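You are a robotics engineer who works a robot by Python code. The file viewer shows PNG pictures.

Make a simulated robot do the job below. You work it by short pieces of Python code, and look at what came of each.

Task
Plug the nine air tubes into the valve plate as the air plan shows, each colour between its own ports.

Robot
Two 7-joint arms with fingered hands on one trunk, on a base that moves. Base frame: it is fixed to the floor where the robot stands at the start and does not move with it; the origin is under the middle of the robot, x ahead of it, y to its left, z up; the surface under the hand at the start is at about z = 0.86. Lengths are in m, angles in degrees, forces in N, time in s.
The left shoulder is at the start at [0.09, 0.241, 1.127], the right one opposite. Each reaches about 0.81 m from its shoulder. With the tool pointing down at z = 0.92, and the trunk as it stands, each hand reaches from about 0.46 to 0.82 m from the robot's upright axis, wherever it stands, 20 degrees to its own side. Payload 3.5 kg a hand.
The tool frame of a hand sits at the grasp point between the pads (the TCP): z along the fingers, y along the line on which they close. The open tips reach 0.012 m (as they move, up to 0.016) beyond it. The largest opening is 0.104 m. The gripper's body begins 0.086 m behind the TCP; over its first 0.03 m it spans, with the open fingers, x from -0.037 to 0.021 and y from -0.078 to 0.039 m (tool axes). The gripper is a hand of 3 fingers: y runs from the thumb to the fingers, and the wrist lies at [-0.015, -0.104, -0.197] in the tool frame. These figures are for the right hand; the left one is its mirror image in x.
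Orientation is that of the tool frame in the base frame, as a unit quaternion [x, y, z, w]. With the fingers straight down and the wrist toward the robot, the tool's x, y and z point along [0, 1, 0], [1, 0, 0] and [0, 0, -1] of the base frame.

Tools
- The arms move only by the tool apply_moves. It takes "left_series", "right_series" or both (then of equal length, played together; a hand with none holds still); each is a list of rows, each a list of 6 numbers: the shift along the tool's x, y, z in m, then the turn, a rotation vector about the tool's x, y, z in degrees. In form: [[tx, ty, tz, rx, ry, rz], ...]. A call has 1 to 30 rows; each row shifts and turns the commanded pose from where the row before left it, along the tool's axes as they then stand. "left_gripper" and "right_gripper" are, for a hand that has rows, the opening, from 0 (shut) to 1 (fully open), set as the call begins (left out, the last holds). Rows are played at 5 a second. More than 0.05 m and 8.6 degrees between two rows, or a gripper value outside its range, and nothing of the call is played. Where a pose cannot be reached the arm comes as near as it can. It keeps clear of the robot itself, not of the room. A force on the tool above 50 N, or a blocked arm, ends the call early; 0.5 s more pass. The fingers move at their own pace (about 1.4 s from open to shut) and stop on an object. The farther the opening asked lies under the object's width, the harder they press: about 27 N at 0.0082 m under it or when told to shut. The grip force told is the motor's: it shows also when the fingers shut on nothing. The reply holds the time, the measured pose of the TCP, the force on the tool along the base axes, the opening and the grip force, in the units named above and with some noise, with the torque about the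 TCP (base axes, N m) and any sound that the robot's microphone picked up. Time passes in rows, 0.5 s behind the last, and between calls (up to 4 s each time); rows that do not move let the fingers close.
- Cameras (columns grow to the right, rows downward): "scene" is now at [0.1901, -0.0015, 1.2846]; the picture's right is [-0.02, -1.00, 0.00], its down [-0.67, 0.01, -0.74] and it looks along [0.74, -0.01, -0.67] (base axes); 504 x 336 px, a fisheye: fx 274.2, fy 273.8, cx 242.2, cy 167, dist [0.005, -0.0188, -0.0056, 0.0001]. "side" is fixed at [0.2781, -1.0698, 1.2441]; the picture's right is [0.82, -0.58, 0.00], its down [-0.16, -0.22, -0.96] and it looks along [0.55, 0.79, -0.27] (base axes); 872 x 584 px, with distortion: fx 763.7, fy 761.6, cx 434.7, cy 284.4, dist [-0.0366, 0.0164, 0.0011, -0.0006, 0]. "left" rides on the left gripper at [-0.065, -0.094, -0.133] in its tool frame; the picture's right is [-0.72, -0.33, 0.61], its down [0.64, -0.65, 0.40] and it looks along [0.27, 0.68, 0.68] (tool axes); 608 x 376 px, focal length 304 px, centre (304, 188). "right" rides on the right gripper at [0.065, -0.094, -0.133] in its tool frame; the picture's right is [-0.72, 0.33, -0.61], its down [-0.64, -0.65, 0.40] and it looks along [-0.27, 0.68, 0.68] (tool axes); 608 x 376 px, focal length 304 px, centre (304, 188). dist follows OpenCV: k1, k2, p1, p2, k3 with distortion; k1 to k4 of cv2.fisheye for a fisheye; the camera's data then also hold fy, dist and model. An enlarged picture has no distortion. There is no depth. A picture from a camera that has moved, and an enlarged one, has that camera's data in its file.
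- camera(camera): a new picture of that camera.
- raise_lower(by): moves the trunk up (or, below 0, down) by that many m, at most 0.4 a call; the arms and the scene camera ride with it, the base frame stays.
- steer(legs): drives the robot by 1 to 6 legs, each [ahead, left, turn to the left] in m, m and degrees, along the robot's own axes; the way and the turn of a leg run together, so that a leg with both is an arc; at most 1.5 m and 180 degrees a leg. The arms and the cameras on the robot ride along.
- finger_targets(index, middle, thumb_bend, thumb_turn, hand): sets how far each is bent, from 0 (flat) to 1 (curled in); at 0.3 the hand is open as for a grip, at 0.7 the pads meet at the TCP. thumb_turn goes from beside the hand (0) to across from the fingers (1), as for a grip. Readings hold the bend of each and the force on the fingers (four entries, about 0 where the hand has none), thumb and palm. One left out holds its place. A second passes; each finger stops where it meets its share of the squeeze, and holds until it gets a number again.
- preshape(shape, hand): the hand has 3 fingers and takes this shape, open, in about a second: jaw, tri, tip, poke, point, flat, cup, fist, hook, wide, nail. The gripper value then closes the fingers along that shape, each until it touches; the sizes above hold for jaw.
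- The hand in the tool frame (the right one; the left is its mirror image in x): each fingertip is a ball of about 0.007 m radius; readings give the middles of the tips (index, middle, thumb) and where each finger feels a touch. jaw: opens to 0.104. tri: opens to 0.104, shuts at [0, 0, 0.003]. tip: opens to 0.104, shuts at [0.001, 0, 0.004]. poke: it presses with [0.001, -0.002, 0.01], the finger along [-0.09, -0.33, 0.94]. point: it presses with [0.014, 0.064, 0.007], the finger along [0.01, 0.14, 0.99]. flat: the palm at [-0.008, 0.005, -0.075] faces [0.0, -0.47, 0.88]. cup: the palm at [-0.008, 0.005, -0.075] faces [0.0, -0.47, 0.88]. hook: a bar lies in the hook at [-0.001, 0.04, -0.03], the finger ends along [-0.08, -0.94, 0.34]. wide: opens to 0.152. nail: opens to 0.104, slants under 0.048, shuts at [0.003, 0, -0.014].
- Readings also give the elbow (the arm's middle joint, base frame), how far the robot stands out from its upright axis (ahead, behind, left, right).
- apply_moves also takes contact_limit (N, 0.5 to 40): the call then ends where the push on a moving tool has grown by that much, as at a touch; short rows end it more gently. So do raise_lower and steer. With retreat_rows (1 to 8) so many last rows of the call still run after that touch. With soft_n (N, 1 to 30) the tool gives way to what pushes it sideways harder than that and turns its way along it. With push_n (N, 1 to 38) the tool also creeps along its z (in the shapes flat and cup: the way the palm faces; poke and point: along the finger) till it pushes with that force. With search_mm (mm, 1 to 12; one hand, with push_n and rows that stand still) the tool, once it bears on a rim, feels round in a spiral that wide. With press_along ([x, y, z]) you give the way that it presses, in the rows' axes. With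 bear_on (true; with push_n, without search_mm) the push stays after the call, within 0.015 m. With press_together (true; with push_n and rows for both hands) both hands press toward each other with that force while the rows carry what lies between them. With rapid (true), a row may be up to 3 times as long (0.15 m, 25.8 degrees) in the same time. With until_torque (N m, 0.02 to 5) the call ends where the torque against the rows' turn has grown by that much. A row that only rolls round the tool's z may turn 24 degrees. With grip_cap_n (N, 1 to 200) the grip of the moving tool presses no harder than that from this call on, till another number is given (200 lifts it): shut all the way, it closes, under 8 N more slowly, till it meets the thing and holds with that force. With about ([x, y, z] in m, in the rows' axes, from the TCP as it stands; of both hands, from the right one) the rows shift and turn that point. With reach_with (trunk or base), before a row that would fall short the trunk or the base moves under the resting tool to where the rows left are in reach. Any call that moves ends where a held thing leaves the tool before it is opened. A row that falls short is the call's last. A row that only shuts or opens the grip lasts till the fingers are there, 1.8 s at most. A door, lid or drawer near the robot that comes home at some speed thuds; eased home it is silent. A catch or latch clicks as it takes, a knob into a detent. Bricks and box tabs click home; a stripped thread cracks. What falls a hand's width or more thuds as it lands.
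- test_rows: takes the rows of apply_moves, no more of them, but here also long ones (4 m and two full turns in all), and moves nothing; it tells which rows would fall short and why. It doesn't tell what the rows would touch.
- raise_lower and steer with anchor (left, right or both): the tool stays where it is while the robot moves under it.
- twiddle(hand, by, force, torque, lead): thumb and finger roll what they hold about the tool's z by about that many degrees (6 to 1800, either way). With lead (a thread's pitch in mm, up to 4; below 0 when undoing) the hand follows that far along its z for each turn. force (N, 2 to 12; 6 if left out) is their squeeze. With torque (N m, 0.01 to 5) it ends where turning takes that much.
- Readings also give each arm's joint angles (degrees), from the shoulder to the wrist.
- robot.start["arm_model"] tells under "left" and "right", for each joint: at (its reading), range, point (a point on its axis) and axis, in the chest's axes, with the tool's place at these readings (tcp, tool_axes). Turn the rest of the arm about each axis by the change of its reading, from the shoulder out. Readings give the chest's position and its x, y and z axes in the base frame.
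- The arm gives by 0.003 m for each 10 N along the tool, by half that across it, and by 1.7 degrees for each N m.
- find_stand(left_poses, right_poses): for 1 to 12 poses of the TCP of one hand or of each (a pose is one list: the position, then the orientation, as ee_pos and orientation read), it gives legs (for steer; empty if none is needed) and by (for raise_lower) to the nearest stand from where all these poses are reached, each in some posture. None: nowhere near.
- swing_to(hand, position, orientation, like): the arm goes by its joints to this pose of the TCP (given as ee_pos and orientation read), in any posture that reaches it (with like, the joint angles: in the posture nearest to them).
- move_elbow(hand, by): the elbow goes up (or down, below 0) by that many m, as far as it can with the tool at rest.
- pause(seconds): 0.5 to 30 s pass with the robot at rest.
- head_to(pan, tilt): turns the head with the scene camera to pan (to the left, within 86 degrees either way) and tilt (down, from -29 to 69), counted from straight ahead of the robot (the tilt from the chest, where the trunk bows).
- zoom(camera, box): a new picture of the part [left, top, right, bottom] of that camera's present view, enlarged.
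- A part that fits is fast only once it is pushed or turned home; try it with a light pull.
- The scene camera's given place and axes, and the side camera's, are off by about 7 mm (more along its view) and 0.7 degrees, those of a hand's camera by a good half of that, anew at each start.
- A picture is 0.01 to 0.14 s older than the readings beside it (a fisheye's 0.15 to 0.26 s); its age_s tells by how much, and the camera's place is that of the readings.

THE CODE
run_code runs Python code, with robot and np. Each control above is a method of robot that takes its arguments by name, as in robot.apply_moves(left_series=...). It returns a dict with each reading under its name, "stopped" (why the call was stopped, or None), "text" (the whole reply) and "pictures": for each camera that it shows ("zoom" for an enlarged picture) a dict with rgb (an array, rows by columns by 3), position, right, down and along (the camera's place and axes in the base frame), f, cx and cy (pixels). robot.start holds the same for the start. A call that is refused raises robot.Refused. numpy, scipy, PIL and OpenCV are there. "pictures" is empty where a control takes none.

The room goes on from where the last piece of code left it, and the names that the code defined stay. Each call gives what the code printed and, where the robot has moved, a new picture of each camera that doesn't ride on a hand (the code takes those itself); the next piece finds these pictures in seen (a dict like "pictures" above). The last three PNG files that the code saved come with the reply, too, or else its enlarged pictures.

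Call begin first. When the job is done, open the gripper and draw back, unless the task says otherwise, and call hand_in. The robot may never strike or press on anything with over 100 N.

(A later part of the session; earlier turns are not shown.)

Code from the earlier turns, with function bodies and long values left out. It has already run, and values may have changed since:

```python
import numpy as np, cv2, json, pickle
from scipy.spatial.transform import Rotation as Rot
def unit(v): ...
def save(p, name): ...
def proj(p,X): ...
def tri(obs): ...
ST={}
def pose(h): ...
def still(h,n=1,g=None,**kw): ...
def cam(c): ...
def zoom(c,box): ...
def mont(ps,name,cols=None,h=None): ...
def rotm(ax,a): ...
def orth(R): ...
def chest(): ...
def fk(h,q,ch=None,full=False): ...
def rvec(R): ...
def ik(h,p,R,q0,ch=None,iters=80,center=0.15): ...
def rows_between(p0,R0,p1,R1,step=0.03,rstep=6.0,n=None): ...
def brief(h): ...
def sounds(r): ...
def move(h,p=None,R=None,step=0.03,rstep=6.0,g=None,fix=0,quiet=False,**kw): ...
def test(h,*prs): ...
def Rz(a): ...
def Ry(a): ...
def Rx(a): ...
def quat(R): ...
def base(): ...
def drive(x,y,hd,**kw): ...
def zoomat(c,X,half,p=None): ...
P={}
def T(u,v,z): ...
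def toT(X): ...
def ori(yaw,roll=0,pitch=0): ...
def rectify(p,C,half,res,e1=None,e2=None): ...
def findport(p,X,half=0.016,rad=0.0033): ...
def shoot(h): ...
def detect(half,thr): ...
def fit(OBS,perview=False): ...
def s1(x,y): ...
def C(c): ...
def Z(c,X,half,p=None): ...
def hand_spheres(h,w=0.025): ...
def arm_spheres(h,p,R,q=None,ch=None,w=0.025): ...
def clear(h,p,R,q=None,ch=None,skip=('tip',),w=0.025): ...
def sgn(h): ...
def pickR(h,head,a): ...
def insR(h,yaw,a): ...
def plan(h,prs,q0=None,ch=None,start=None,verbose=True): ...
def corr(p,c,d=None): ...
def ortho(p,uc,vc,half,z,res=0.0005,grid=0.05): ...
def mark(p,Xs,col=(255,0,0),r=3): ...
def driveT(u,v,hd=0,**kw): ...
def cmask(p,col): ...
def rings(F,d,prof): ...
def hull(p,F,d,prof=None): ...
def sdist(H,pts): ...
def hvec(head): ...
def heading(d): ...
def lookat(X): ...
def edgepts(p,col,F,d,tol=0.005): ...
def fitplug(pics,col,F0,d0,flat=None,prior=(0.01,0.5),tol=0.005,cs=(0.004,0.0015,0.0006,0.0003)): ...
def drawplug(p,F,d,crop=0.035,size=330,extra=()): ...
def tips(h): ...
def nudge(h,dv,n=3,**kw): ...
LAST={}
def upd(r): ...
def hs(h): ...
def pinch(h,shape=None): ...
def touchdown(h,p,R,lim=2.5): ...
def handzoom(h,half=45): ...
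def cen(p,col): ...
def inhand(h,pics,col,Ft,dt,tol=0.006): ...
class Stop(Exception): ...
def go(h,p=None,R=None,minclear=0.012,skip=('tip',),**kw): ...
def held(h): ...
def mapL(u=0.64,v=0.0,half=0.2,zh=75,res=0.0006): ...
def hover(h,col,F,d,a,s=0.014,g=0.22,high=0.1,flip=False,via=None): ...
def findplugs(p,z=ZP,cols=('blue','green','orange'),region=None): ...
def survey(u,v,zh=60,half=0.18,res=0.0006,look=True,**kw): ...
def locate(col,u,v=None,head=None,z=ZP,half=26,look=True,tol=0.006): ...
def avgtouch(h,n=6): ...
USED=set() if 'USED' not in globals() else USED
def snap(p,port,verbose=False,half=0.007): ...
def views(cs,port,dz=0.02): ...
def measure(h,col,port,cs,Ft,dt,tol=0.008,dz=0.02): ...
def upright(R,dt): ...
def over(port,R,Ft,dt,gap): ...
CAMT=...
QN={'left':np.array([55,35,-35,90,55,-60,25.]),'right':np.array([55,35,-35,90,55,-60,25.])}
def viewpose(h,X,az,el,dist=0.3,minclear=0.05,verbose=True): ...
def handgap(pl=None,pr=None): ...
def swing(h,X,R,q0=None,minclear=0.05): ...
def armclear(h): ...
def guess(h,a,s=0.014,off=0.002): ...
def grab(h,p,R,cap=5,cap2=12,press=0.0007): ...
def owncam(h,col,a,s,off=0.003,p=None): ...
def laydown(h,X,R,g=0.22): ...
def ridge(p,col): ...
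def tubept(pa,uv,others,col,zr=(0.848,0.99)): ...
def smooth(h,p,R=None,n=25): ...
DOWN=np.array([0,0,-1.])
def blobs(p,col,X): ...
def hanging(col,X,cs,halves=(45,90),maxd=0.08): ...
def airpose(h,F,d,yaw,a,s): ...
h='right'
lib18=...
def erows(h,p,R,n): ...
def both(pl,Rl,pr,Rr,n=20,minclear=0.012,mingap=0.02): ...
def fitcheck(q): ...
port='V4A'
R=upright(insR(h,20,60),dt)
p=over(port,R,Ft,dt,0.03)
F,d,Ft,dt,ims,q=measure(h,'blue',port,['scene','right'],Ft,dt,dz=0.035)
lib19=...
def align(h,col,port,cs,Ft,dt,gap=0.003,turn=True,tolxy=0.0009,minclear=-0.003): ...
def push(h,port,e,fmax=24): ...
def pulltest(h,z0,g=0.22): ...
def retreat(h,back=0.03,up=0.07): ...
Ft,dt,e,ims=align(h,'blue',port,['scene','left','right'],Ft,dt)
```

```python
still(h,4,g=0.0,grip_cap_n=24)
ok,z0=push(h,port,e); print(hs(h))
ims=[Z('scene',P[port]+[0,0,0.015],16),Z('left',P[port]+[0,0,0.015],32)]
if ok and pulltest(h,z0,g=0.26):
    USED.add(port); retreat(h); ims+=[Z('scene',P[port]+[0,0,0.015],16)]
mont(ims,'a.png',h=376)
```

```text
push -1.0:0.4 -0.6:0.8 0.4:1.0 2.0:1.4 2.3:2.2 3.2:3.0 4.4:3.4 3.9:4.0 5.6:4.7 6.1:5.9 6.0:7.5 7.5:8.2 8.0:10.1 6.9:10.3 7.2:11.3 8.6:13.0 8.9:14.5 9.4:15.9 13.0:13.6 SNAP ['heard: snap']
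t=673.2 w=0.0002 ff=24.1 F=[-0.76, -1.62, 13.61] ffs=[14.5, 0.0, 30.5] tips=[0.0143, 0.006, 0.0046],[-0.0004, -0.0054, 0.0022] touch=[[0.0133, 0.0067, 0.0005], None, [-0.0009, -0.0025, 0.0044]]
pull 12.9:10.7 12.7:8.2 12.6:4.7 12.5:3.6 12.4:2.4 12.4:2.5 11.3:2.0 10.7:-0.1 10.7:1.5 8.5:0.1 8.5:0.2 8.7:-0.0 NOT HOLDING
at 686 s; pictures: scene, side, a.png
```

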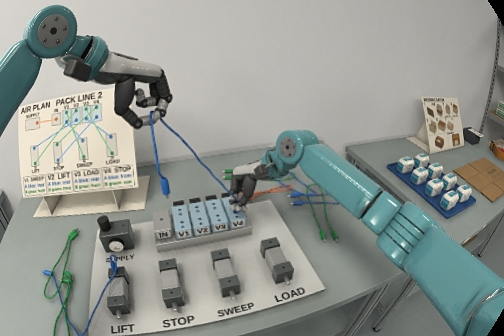

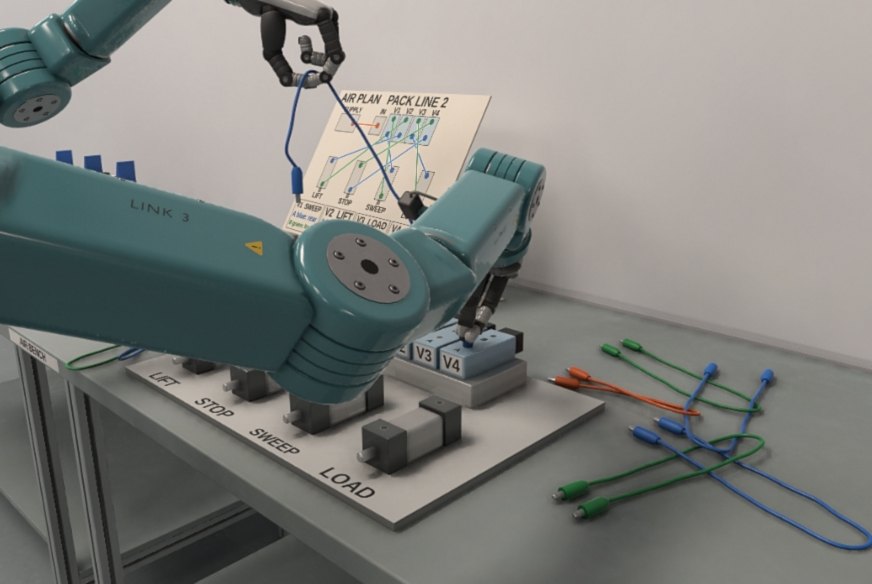

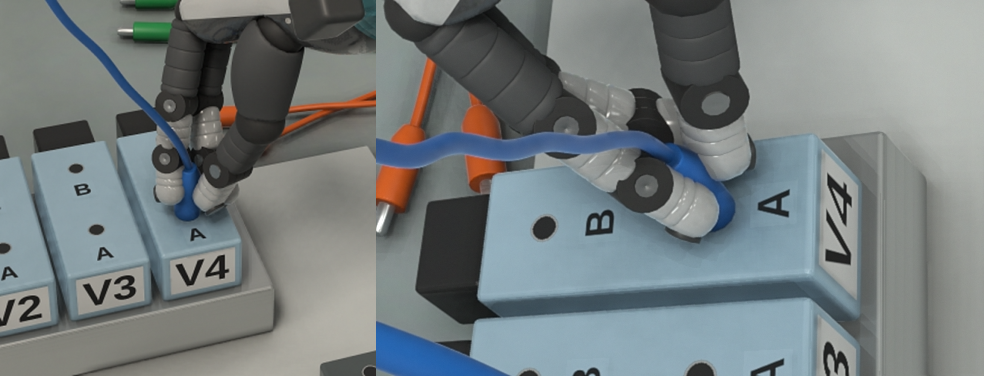

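```python
go('left',pose('left')[0]+T(0,-0.02,-0.02),step=0.01)
still(h,3); print(hs(h)); ims=[Z('scene',P[port]+[0,0,0.015],14)]
for i in range(5):
    nudge(h,[0,0,0.001],3); print('%.1f'%((z0-pose(h)[0][2])*1000),hs(h))
    if LAST[h+'_mean force'][2]<-2.5: break
ims+=[Z('scene',P[port]+[0,0,0.015],14),Z('side',P[port]+[0,0,0.015],30)]
mont(ims,'a.png',h=376)
```

```text
t=688.1 w=0.0002 ff=24.1 F=[-3.18, 0.79, -0.04] ffs=[13.5, 5.3, 21.5] tips=[0.0095, 0.0071, 0.0049],[-0.0001, -0.0021, 0.0018] touch=[[0.0058, 0.0078, 0.0002], [-0.0039, 0.0075, -0.0056], [-0.0012, 0.0014, 0.0008]]
8.5 t=689.3 w=0.0002 ff=23.7 F=[-3.42, 1.88, 0.02] ffs=[13.3, 4.4, 20.8] tips=[0.0095, 0.0071, 0.0049],[-0.0001, -0.0021, 0.0018] touch=[[0.006, 0.0083, -0.0003], [-0.0044, 0.0082, -0.0067], [-0.0008, 0.0012, -0.0003]]
7.5 t=690.3 w=0.0002 ff=23.8 F=[-4.18, 1.39, -0.02] ffs=[0.0, 4.1, 0.1] tips=[0.0079, 0.004, 0.0039],[0.0003, -0.0003, 0.0017] touch=[None, [-0.0034, 0.0079, -0.0056], None]
7.4 t=691.3 w=0.0002 ff=23.9 F=[-4.78, 0.8, 0.13] ffs=[0.0, 4.4, 0.1] tips=[0.0079, 0.004, 0.0039],[0.0003, -0.0003, 0.0017] touch=[None, [-0.0042, 0.0082, -0.0061], None]
7.2 t=692.3 w=0.0002 ff=24.3 F=[-4.71, 0.69, 0.36] ffs=[0.0, 3.7, 0.1] tips=[0.0079, 0.004, 0.0039],[0.0, 0.0013, 0.0023] touch=[None, [-0.0036, 0.0081, -0.0064], None]
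7.1 t=693.2 w=0.0002 ff=24.5 F=[-5.79, 1.23, -0.34] ffs=[0.0, 2.5, 0.1] tips=[0.0079, 0.004, 0.0039],[-0.0006, 0.0005, 0.0021] touch=[None, [-0.0036, 0.0079, -0.0056], None]
at 693 s; pictures: scene, side, a.png
```

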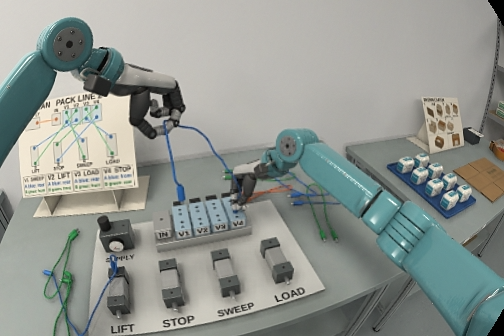

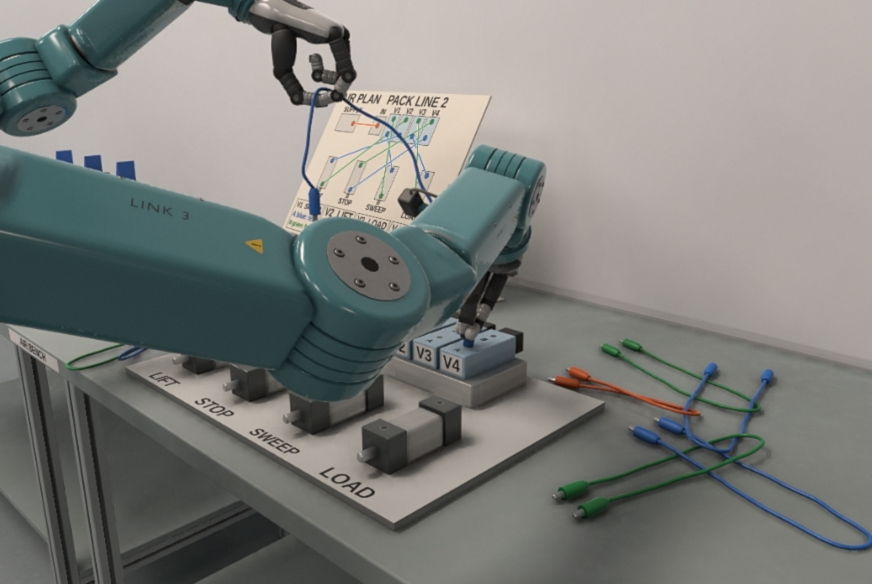

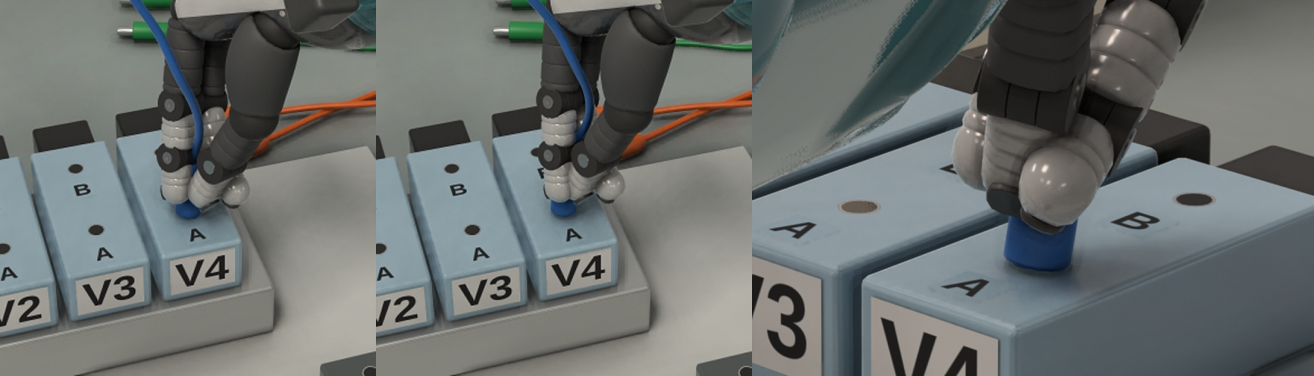

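```python
p0,R0=pose(h); print('plug axis in tool',R0.T@(P[port]+[0,0,0.02]-p0),ST['right_fingertips'])
still(h,3,g=0.0,grip_cap_n=3); print(hs(h))
for i in range(7):
    f=np.array(LAST[h+'_mean force']); lat=np.clip(f[:2]*0.0005,-0.002,0.002)
    nudge(h,[lat[0],lat[1],0.001 if i<2 else 0.005],2); print(hs(h))
    if LAST[h+'_mean force'][2]<-3: break
mont([Z('scene',P[port]+[0,0,0.03],20),Z('left',P[port]+[0,0,0.03],40)],'a.png',h=376)
```

```text
plug axis in tool [-0.001   0.0094  0.0037] [[0.0079, 0.004, 0.0039], [-0.0099, -0.0115, -0.0017], [-0.0006, 0.0005, 0.0021]]
t=694.3 w=0.0002 ff=4.2 F=[-3.78, 0.83, -0.34] ffs=[0.1, 0.0, 0.0] tips=[0.0093, 0.0034, 0.0043],[0.0013, -0.0011, 0.002] touch=None
t=695.3 w=0.0002 ff=2.6 F=[-1.44, 0.8, -1.64] ffs=[0.0, 0.0, 0.0] tips=[0.01, 0.0039, 0.0051],[0.0026, -0.0009, 0.0021] touch=None
t=696.1 w=0.0002 ff=2.7 F=[-0.97, 0.46, -1.58] ffs=[0.0, 0.0, 0.0] tips=[0.01, 0.0039, 0.0051],[0.0026, -0.0009, 0.0021] touch=None
t=696.8 w=0.0002 ff=2.5 F=[-0.51, 0.79, -3.47] ffs=[0.0, 0.0, 0.0] tips=[0.01, 0.0039, 0.0051],[0.0026, -0.0009, 0.0021] touch=None
at 697 s; pictures: scene, side, a.png
```

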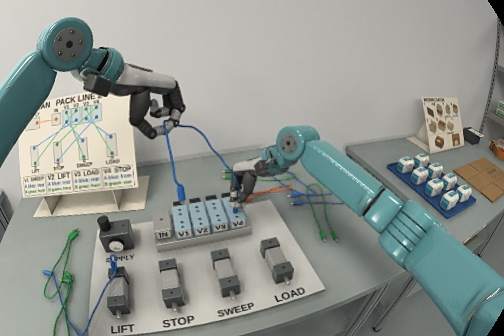

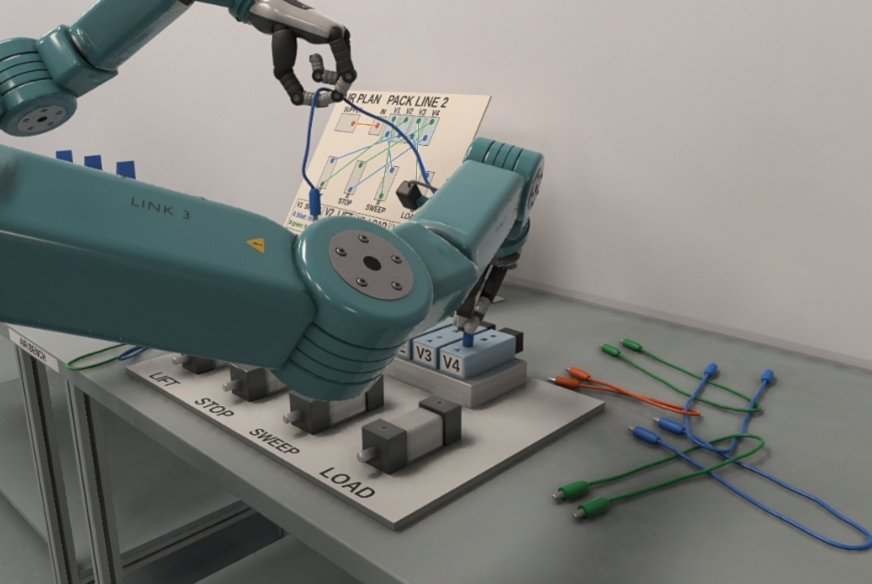

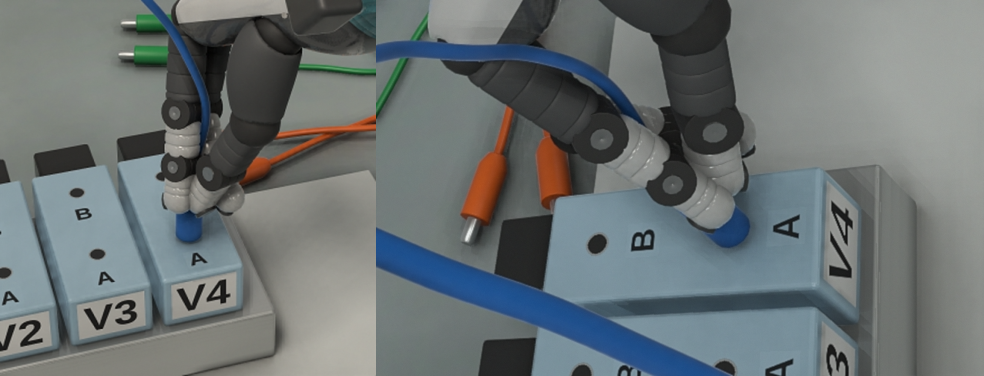

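```python
for g in (0.05,0.1,0.16,0.24,0.34):
    still(h,4,g=g); print(g,hs(h),ST['right_fingertips'][1])
    f=np.array(LAST[h+'_mean force'])
    if np.linalg.norm(f)>7: break
mont([Z('scene',P[port]+[0,0,0.03],20),Z('left',P[port]+[0,0,0.03],40)],'a.png',h=376)
```

```text
0.05 t=703.3 w=0.0058 ff=0.1 F=[-1.94, -1.93, 0.51] ffs=[0.6, 5.4, 0.0] tips=[0.0091, 0.0095, 0.0039],[-0.0002, -0.0096, 0.0024] touch=[[0.005, 0.0127, 0.0081], [-0.0041, 0.0138, 0.0103], None] [-0.0092, 0.0106, 0.0048]
0.1 t=705.5 w=0.0108 ff=0.1 F=[-1.73, -1.45, 1.1] ffs=[0.8, 3.5, 0.0] tips=[0.0095, 0.0129, 0.0044],[-0.0004, -0.0131, 0.0021] touch=[[0.0056, 0.0162, 0.0105], [-0.0046, 0.0149, 0.0106], None] [-0.0087, 0.0131, 0.0039]
0.16 t=706.8 w=0.017 ff=0.0 F=[-3.74, -2.29, 1.61] ffs=[1.4, 3.2, 0.0] tips=[0.0089, 0.0176, 0.0047],[0.0003, -0.0169, 0.0025] touch=[[0.0046, 0.0199, 0.0122], [-0.0045, 0.0158, 0.0108], None] [-0.0091, 0.016, 0.0039]
0.24 t=708.8 w=0.0258 ff=0.0 F=[-3.05, -1.91, 0.8] ffs=[1.7, 4.2, 0.1] tips=[0.0085, 0.0203, 0.0038],[-0.0013, -0.0194, 0.0035] touch=[[0.0048, 0.022, 0.0115], [-0.0046, 0.0187, 0.011], None] [-0.0086, 0.02, 0.0035]
0.34 t=710.5 w=0.0372 ff=0.1 F=[-0.93, -0.72, 0.35] ffs=[0.1, 0.0, 0.0] tips=[0.0088, 0.0255, 0.0039],[0.0003, -0.0264, 0.003] touch=None [-0.0088, 0.0254, 0.0034]
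at 711 s; pictures: scene, side, a.png
```

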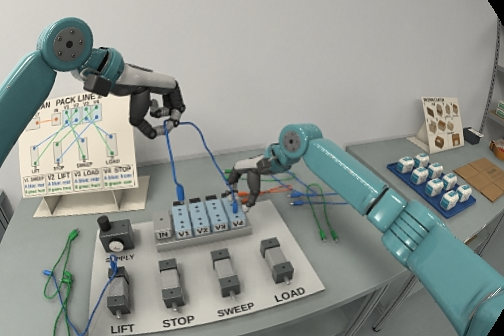

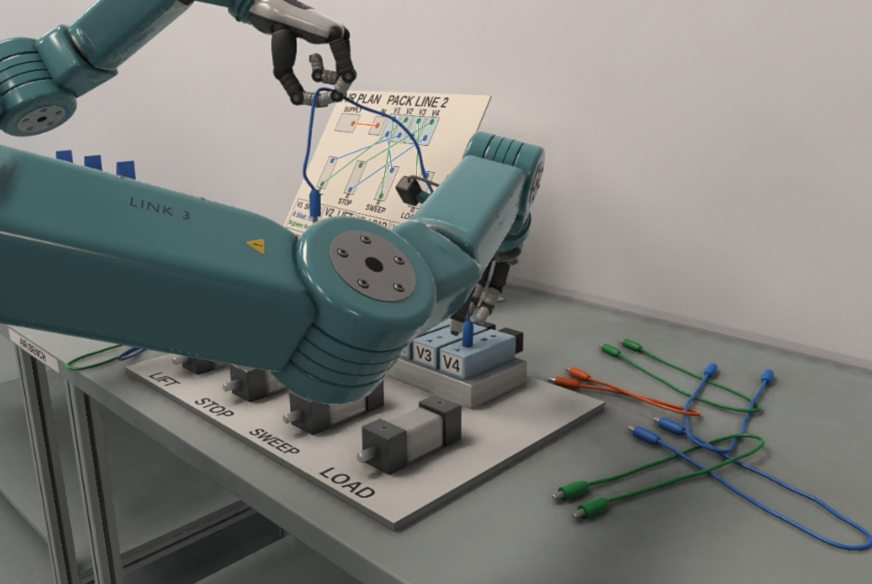

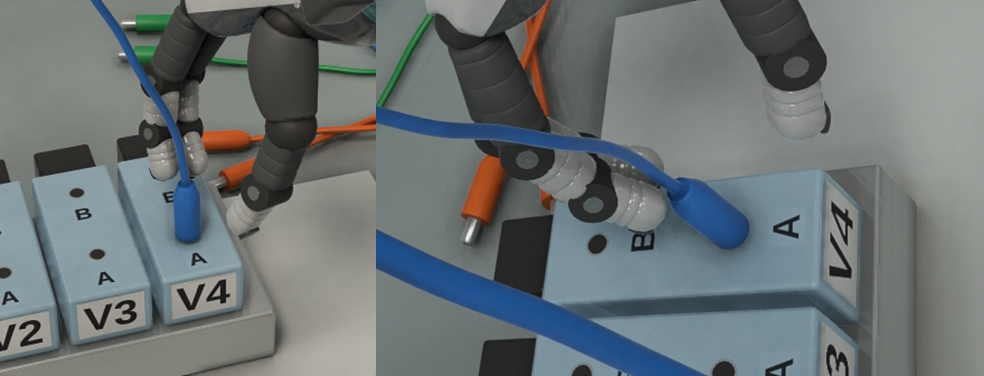

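```python
USED.add(port); retreat(h,0.04,0.08)
upd(robot.preshape(shape='tip',hand='right')); still('right',5,g=0.33)
smooth('left',T(0.60,-0.40,1.19),ori(-30,0,-10),12)
X=pose('left')[0]+[0,0,-0.135]
go(h,T(0.58,-0.56,1.06),insR(h,20,50),quiet=True)
upd(robot.pause(seconds=8)); lookat(X)
F,d,ims,q=hanging('blue',X,['scene','right'])
p,R,nv=airpose(h,F,DOWN,10,50,0.016); print(handgap(pr=(p,R)))
mont(ims,'a.png')
```

```text
hanging [ 0.5793 -0.4196  1.0755] [-0.02 -0.01 -1.  ] [(219, 0.72), (223, 0.89)]
0.037
at 736 s; pictures: scene, side, a.png
```

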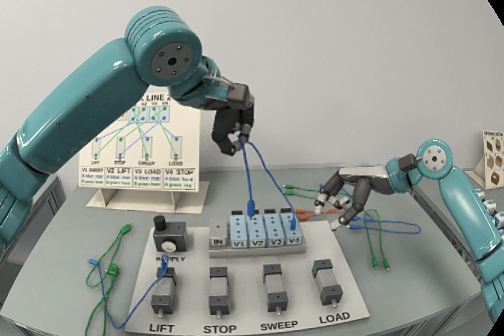

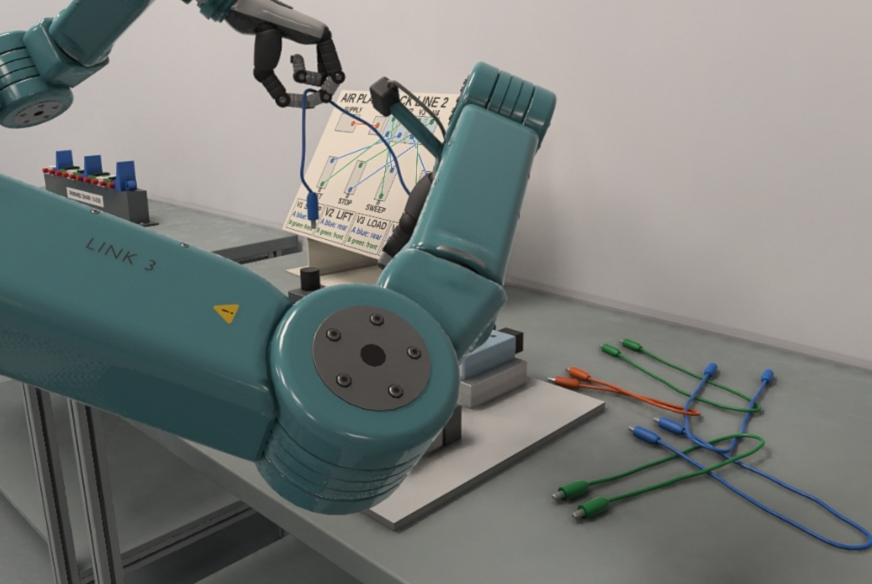

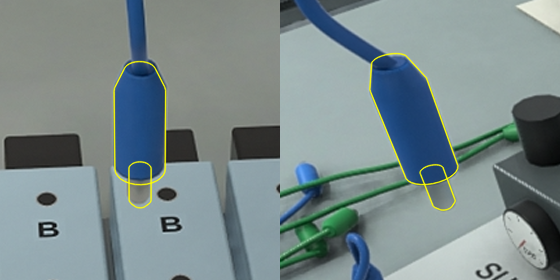

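```python
lib20 = r'''
def airgrab(h,col,F,yaw=10,a=50,s=0.016,bias=-0.0004,cap2=22):
    p,R,nv=airpose(h,F,DOWN,yaw,a,s)
    gp=handgap(**{'pr' if h=='right' else 'pl':(p,R)})
    if gp<0.015: raise Stop('hands too near %.3f'%gp)
    go(h,p-nv*0.06,R,g=0.33,quiet=True); go(h,p-nv*0.03,R,fix=1,quiet=True); go(h,p,R,step=0.008,fix=1,quiet=True)
    for i in range(4):
        z=Z(h,F+[0,0,0.012],50); F1,d1,q=fitplug([z],col,F,DOWN,prior=(0.002,0.03))
        w=unit(F-z['position']); lat=unit(np.cross(w,DOWN)); e=(F1-d1*s)-(F-DOWN*s); Fe=F+lat*(e@lat)
        P0,R0=pose(h); off=(Fe-DOWN*s-P0-R0@pinch(h))@nv
        print('air off %.1f'%(off*1000),q)
        if q[0][1]<0.4: mont([drawplug(z,F1,d1)],'a.png'); raise Stop('poor fit')
        if abs(off-bias)<0.0007: break
        nudge(h,nv*(off-bias)*0.9,3)
    im=[drawplug(z,F1,d1,size=280)]
    still(h,12,g=0.0,grip_cap_n=4); print(hs(h))
    if not held(h): raise Stop('no hold')
    still(h,5,g=0.0,grip_cap_n=12); still(h,5,g=0.0,grip_cap_n=cap2); print(hs(h))
    return im+[handzoom(h)]
'''
open('lib20.py','w').write(lib20); exec(lib20)
im=airgrab(h,'blue',F)
mont(im+[Z('scene',F,20)],'a.png',h=330)
```

```text
air off 0.3 [(260, 0.89)]
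t=744.0 w=0.0067 ff=4.3 F=[-0.21, 0.12, -0.02] ffs=[4.1, 0.0, 4.3] tips=[0.0012, 0.01, 0.004],[0.0001, -0.0133, 0.0035] touch=[[0.0021, 0.0052, 0.0048], None, [0.0019, -0.008, 0.0035]]
t=746.2 w=0.005 ff=22.2 F=[0.34, -0.04, 0.14] ffs=[19.3, 0.0, 19.6] tips=[0.0005, 0.0083, 0.0038],[0.0004, -0.0117, 0.0024] touch=[[0.0023, 0.0049, 0.0055], None, [0.0019, -0.0062, 0.0042]]
at 746 s; pictures: scene, side, a.png
```

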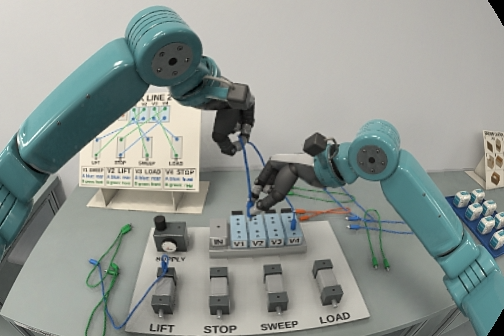

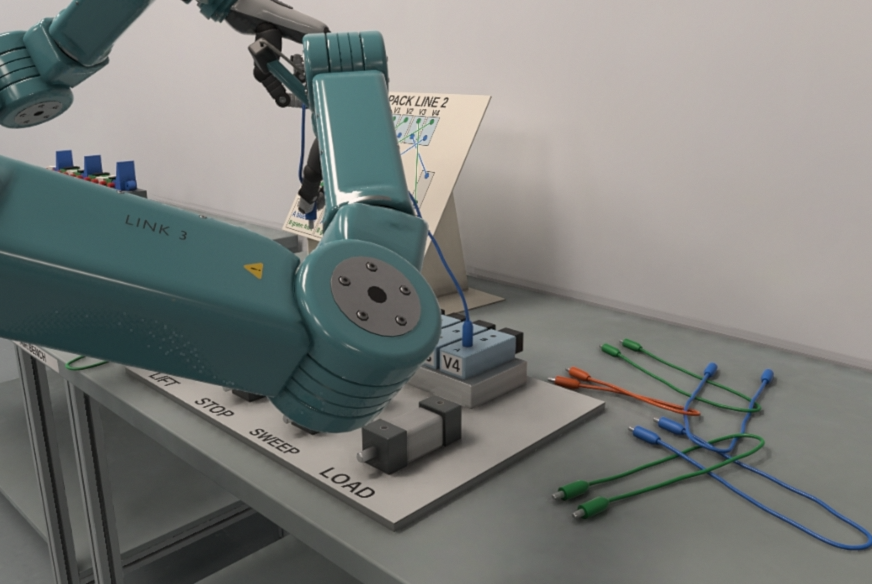

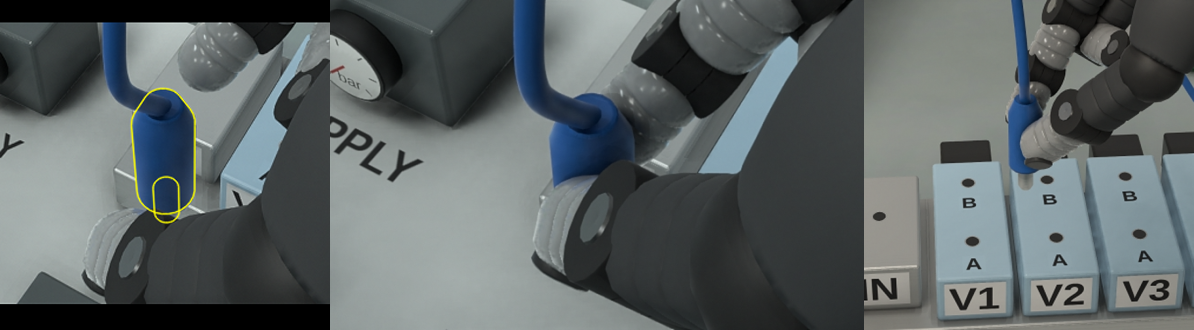

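```python
lib21 = r'''
def touchoff(h,a,n=4):
    nt=np.array([sgn(h)*np.sin(np.radians(a)),0,np.cos(np.radians(a))]); o=[]
    for i in range(n):
        still(h,1); t=LAST.get(h+'_touch'); c=np.array(ST[h+'_fingertips'])
        if t and t[0] and t[2]: o.append((np.array(t[0])-c[0])@nt+(np.array(t[2])-c[2])@nt)
    return float(np.mean(o)) if o else None
def centre(h,a,tries=3,want=-0.0003,tol=0.0011,g=0.2):
    for i in range(tries+1):
        o=touchoff(h,a); print('touch off %.1f'%(o*1000),ST[h+'_finger forces'][0])
        if abs(o-want)<tol or i==tries: return o
        nv=pose(h)[1]@np.array([sgn(h)*np.sin(np.radians(a)),0,np.cos(np.radians(a))])
        still(h,3,g=g); nudge(h,nv*np.clip(o-want,-0.003,0.003),6); still(h,10,g=0.0,grip_cap_n=4)
        if not held(h): raise Stop('no hold')
'''
open('lib21.py','w').write(lib21); exec(lib21)
still(h,4,g=0.0,grip_cap_n=5); print(hs(h))
centre(h,50)
still(h,5,g=0.0,grip_cap_n=12); still(h,5,g=0.0,grip_cap_n=20); print(hs(h),touchoff(h,50))
mont([handzoom(h),Z('scene',F,20)],'a.png',h=330)
```

```text
t=747.5 w=0.007 ff=5.6 F=[0.07, 0.04, -0.1] ffs=[5.8, 0.1, 5.9] tips=[0.0018, 0.0095, 0.0045],[0.0008, -0.0129, 0.0031] touch=[[0.0027, 0.0052, 0.0048], None, [0.0014, -0.0081, 0.0041]]
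touch off 2.6 5.0
touch off -1.3 4.5
t=758.7 w=0.0057 ff=20.1 F=[-0.02, -0.14, 0.14] ffs=[18.2, 0.0, 18.5] tips=[0.0012, 0.012, 0.004],[0.0007, -0.0087, 0.0035] touch=[[0.0001, 0.009, 0.0027], None, [0.0002, -0.0041, 0.002]] -0.0029957558704010504
at 760 s; pictures: scene, side, a.png
```

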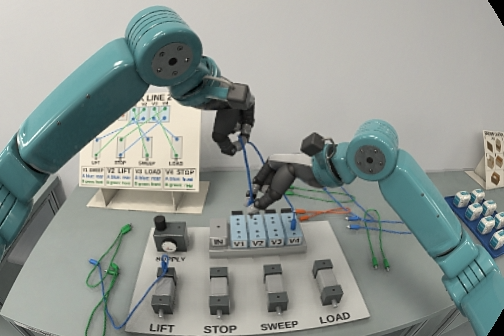

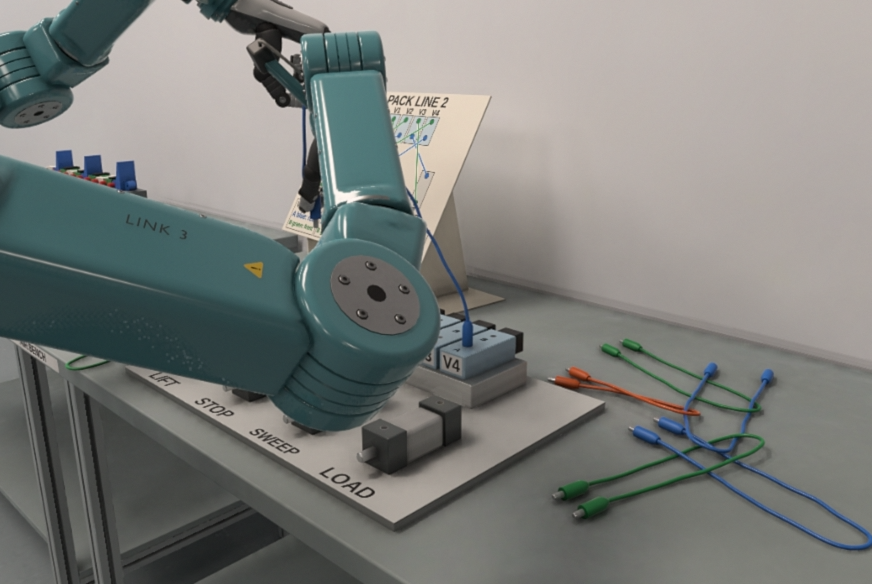

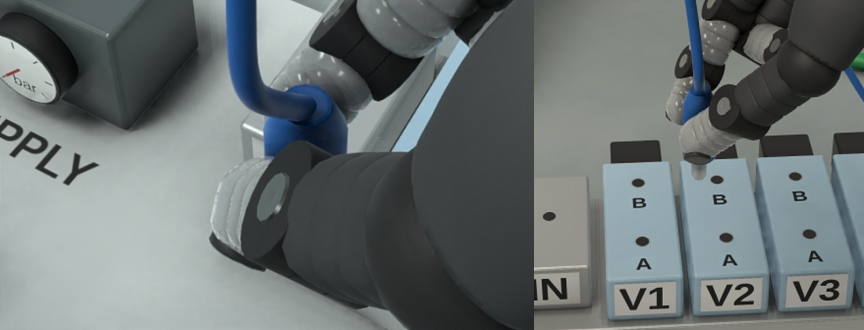

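```python
still(h,4,g=0.0,grip_cap_n=11); print(hs(h),touchoff(h,50))
port='STOPf'; Ft,dt=guess(h,50,0.016,-0.001); R=pose(h)[1]; p=over(port,R,Ft,dt,0.03)
D=p-pose(h)[0]
print(both(pose('left')[0]+D+T(0.01,0.02,-0.02),None,p,R,22)); print(hs(h),brief(h),armclear(h))
lookat(P[port])
F,d,Ft,dt,ims,q=measure(h,'blue',port,['scene','left','right'],Ft,dt,dz=0.035)
mont(ims+[C('left')],'a.png',h=330)
```

```text
t=760.9 w=0.0054 ff=12.1 F=[-0.06, -0.13, 0.05] ffs=[11.4, 0.1, 11.6] tips=[0.0012, 0.012, 0.004],[0.0007, -0.0087, 0.0035] touch=[[0.0, 0.0085, 0.0032], None, [0.0001, -0.0036, 0.0031]] -0.0026067703742735835
0.03583468695357936
t=767.1 w=0.0048 ff=11.1 F=[-0.7, -0.6, 0.4] ffs=[10.4, 0.1, 10.7] tips=[0.0019, 0.0108, 0.0043],[0.0016, -0.0095, 0.0029] touch=[[0.0014, 0.0072, 0.0034], None, [0.0005, -0.0037, 0.0029]] right p=[ 0.5784 -0.2518  0.9616] z=[-0.23  0.6  -0.76] y=[ 0.94  0.35 -0.  ] F=[-0.7, -0.6, 0.4] w=0.0048 ff=11.1 q=[49.3, 26.5, -51.1, 113.3, 41.6, -63.0, 67.6] (0.1067, 'elbow', 'table')
a=67 ytilt=2 s=15.1 off=0.7 offy=2.1 | tilt=17.6 tip [-0.5  9.2 33.6] [(152, 0.3), (171, 0.42), (153, 0.48)] [(1, [-0.1, 0.7]), (1, [0.1, -0.5]), (1, [0.5, 1.3])]
at 768 s; pictures: scene, side, a.png
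```

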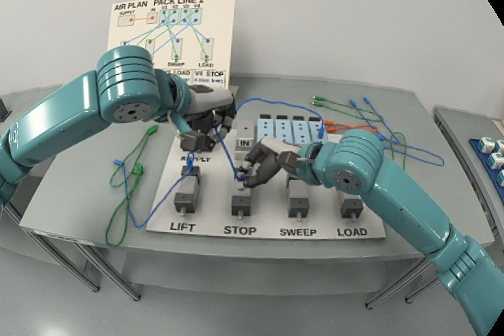

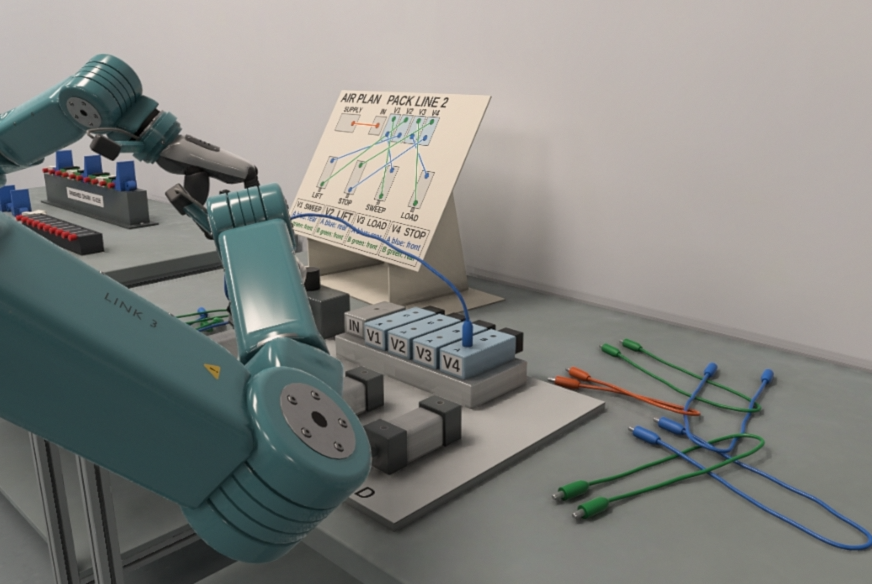

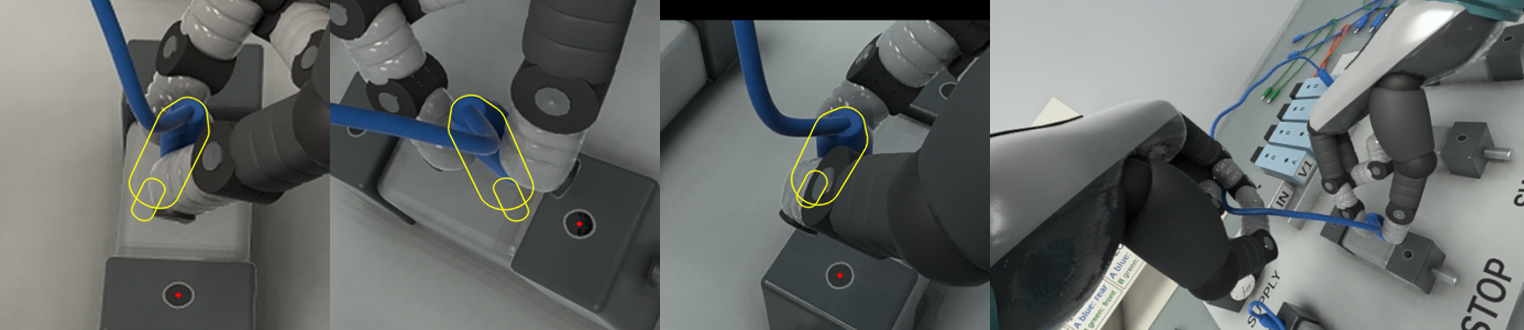

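```python
lib22 = r'''
def viewpose(h,X,az,el,dist=0.3,minclear=0.05,verbose=True,other=None):
    "camera stands at bench azimuth az (0 = behind the target, -90 = right of it, 180 = robot's side)"
    cp,cR=CAMT[h]; w=-(hvec(az)*np.cos(np.radians(el))+np.array([0,0,np.sin(np.radians(el))])); best=None
    for px,py in((200,150),(160,220),(280,80),(140,110)):
        if h=='left': px=608-px
        rt=cR@unit([(px-304)/304,(py-188)/304,1]); R0=Rot.align_vectors([w],[rt])[0].as_matrix()
        for k in range(0,360,12):
            R=rotm(w,np.radians(k))@R0; p=np.array(X)-w*dist-R@cp
            if R[2,2]>0.1 or clear(h,p,R,skip=())[0]<minclear: continue
            gp=handgap(**{'pr' if h=='right' else 'pl':(p,R)})
            if gp<0.05: continue
            q,e,m=ik(h,p,R,QN[h],iters=40)
            if e>0.002: continue
            c=clear(h,p,R,q,skip=())[0]
            if c<minclear: continue
            sc=min(m,25)/25+min(c,0.09)/0.1-np.linalg.norm(q-QN[h])/120-max(0,q[1]-62)/15-np.linalg.norm(rvec(R.T@pose(h)[1]))/3
            if best is None or sc>best[0]: best=(sc,p,R,q,m,c,gp)
    if best is None: raise Stop('no view pose')
    if verbose: print('view',toT(best[1]),toT(best[2][:,2]).round(2),best[3].round(0),round(best[4]),best[5:])
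    return best[1],best[2]
'''
open('lib22.py','w').write(lib22); exec(lib22)
still('left',8,g=0.7); print(hs(h))
go('left',pose('left')[0]+T(0,0.03,0.08),step=0.015,quiet=True); print(hs(h))
i1=Z('scene',T(0.6,-0.4,0.95),80)
still('left',5,g=0.2)
pv,Rv=viewpose('left',P[port]+[0,0,0.02],105,24,0.30)
save(i1,'a.png')
```

```text
t=770.4 w=0.0057 ff=10.9 F=[-0.08, 0.01, 0.02] ffs=[11.1, 0.1, 11.5] tips=[0.0013, 0.0113, 0.0047],[-0.0002, -0.0091, 0.0027] touch=[[-0.0007, 0.0075, 0.0023], None, [-0.0004, -0.0036, 0.0021]]
t=772.0 w=0.0057 ff=12.1 F=[0.0, -0.3, 0.1] ffs=[11.2, 0.0, 11.5] tips=[0.0013, 0.0113, 0.0047],[-0.0002, -0.0091, 0.0027] touch=[[-0.001, 0.0073, 0.0027], None, [-0.0015, -0.0047, 0.0023]]
view [ 0.5856 -0.1921  0.9958] [ 0.4  -0.4  -0.83] [ 40.  47. -26. 100.  99. -51. -57.] 44 (0.082, 0.141)
at 775 s; pictures: scene, side, a.png
```

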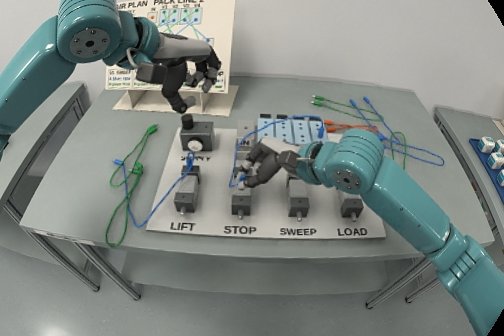

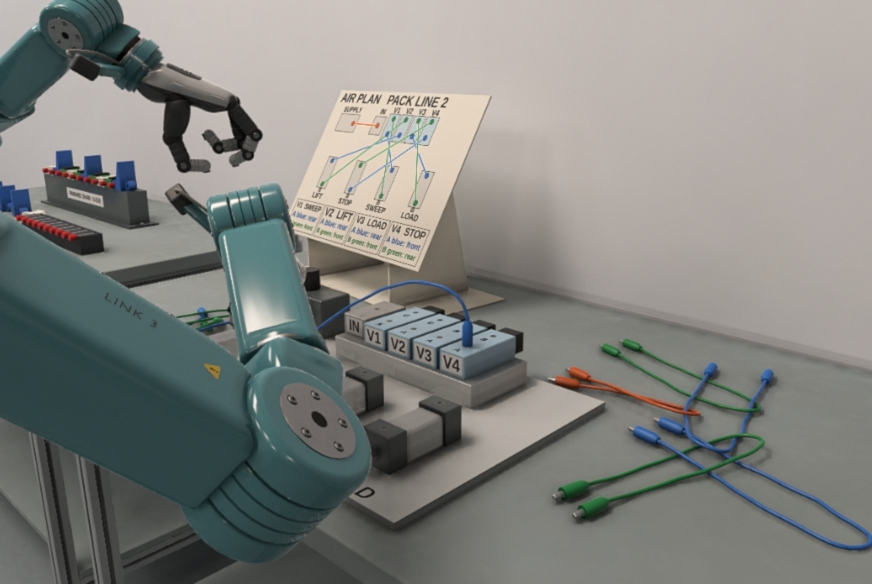

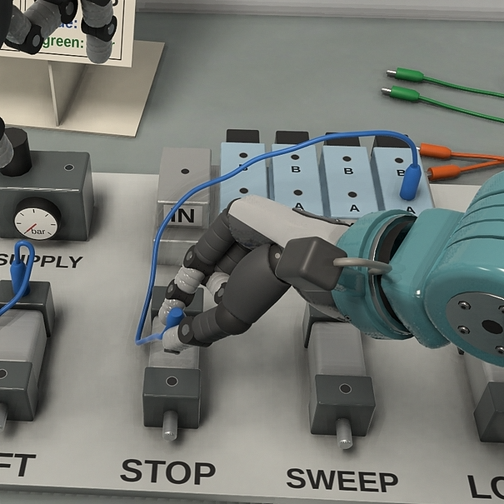

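```python
go('left',pv,Rv,minclear=0.04,quiet=True)
p0,R0=pose(h); c=p0+R0@pinch(h); R=Rz(35)@R0
go(h,c-R@pinch(h),R,rstep=4,quiet=True); print(hs(h),brief(h),armclear(h))
F,d,Ft,dt,ims,q=measure(h,'blue',port,['scene','left'],*guess(h,55,0.016,-0.001),dz=0.035)
mont(ims+[C('left')],'a.png',h=376)
```

```text
t=778.8 w=0.0057 ff=11.2 F=[0.3, -0.2, -0.3] ffs=[11.2, 0.1, 11.7] tips=[0.0013, 0.0113, 0.0047],[-0.0002, -0.0091, 0.0027] touch=[[-0.0008, 0.008, 0.0034], None, [-0.0008, -0.0037, 0.0026]] right p=[ 0.5803 -0.2531  0.9611] z=[-0.53  0.36 -0.77] y=[0.56 0.83 0.  ] F=[0.3, -0.2, -0.3] w=0.0057 ff=11.2 q=[60.1, 22.3, -51.9, 87.0, 85.8, -64.7, 13.6] (0.12, 'fore', 'cyl3')
a=49 ytilt=0 s=15.3 off=-2.1 offy=1.9 | tilt=0.6 tip [ 1.5 -2.  31.3] [(149, 0.62), (247, 0.52)] [(1, [0.0, -0.3]), (6, [0.8, 0.5])]
at 779 s; pictures: scene, side, a.png
```

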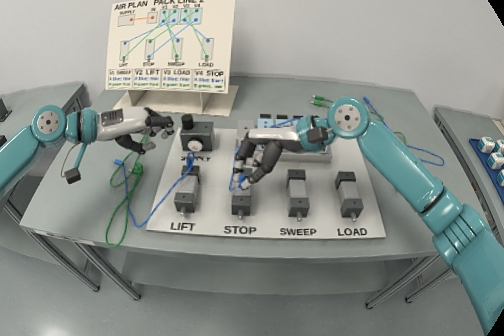

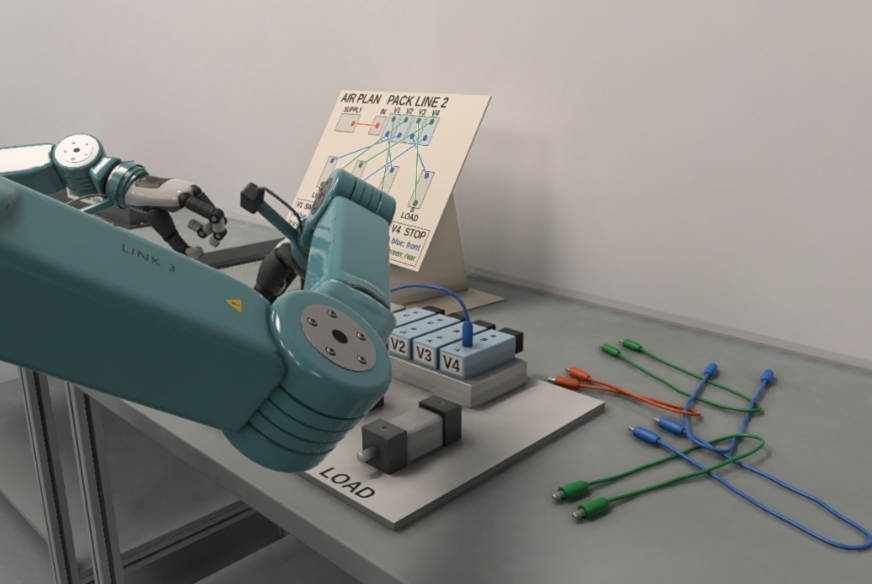

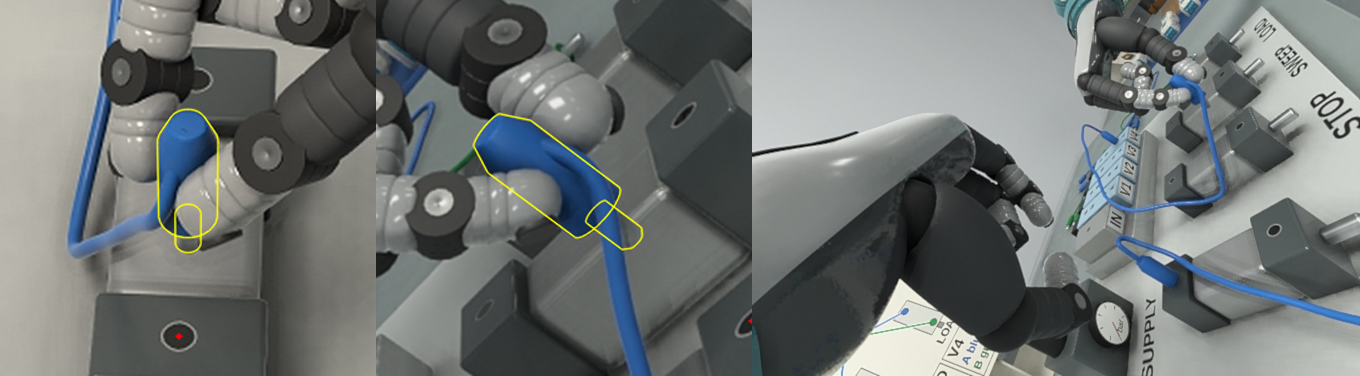

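```python
Ft,dt,e,ims=align(h,'blue',port,['scene','left'],Ft,dt); print(hs(h))
mont(ims+[Z('left',P[port]+[0,0,0.015],32)],'a.png',h=376)
```

```text
a=51 ytilt=1 s=14.3 off=-2.1 offy=2.5 | tilt=2.0 tip [-0.6  0.9  5.6] [(181, 0.48), (260, 0.53)] [(2, [0.1, 0.0]), (5, [0.8, 0.5])]
a=57 ytilt=4 s=14.9 off=-1.5 offy=1.4 | tilt=8.9 tip [-1.   3.3  5.1] [(176, 0.35), (260, 0.49)] [(2, [0.1, -0.1]), (5, [0.8, 0.5])]
Traceback (most recent call last):
  File "code84", line 1, in <module>
    Ft,dt,e,ims=align(h,'blue',port,['scene','left'],Ft,dt); print(hs(h))
                ~~~~~^^^^^^^^^^^^^^^^^^^^^^^^^^^^^^^^^^^^^^
Stop: poor fit
at 782 s; pictures: scene, side, a.png
```

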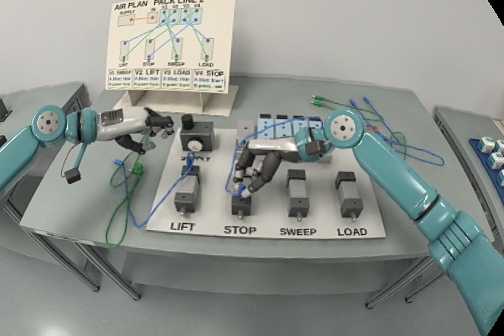

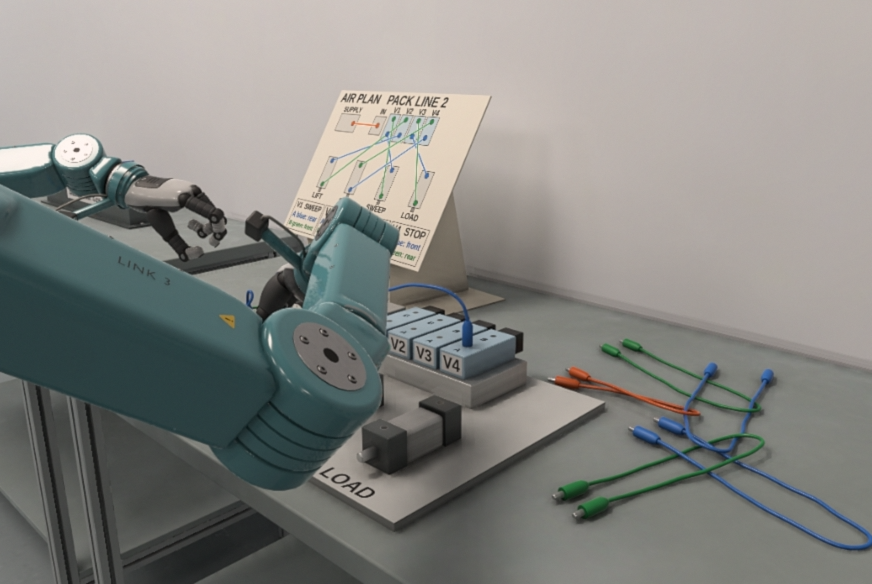

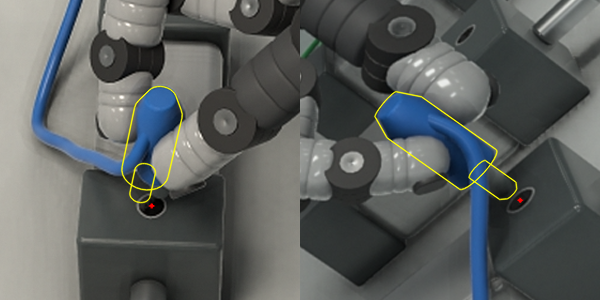

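```python
mont([Z('scene',P[port]+[0,0,0.012],14),Z('left',P[port]+[0,0,0.012],32),Z('right',P[port]+[0,0,0.012],55)],'a.png',h=420)
```

```text
at 782 s; pictures: a.png
```

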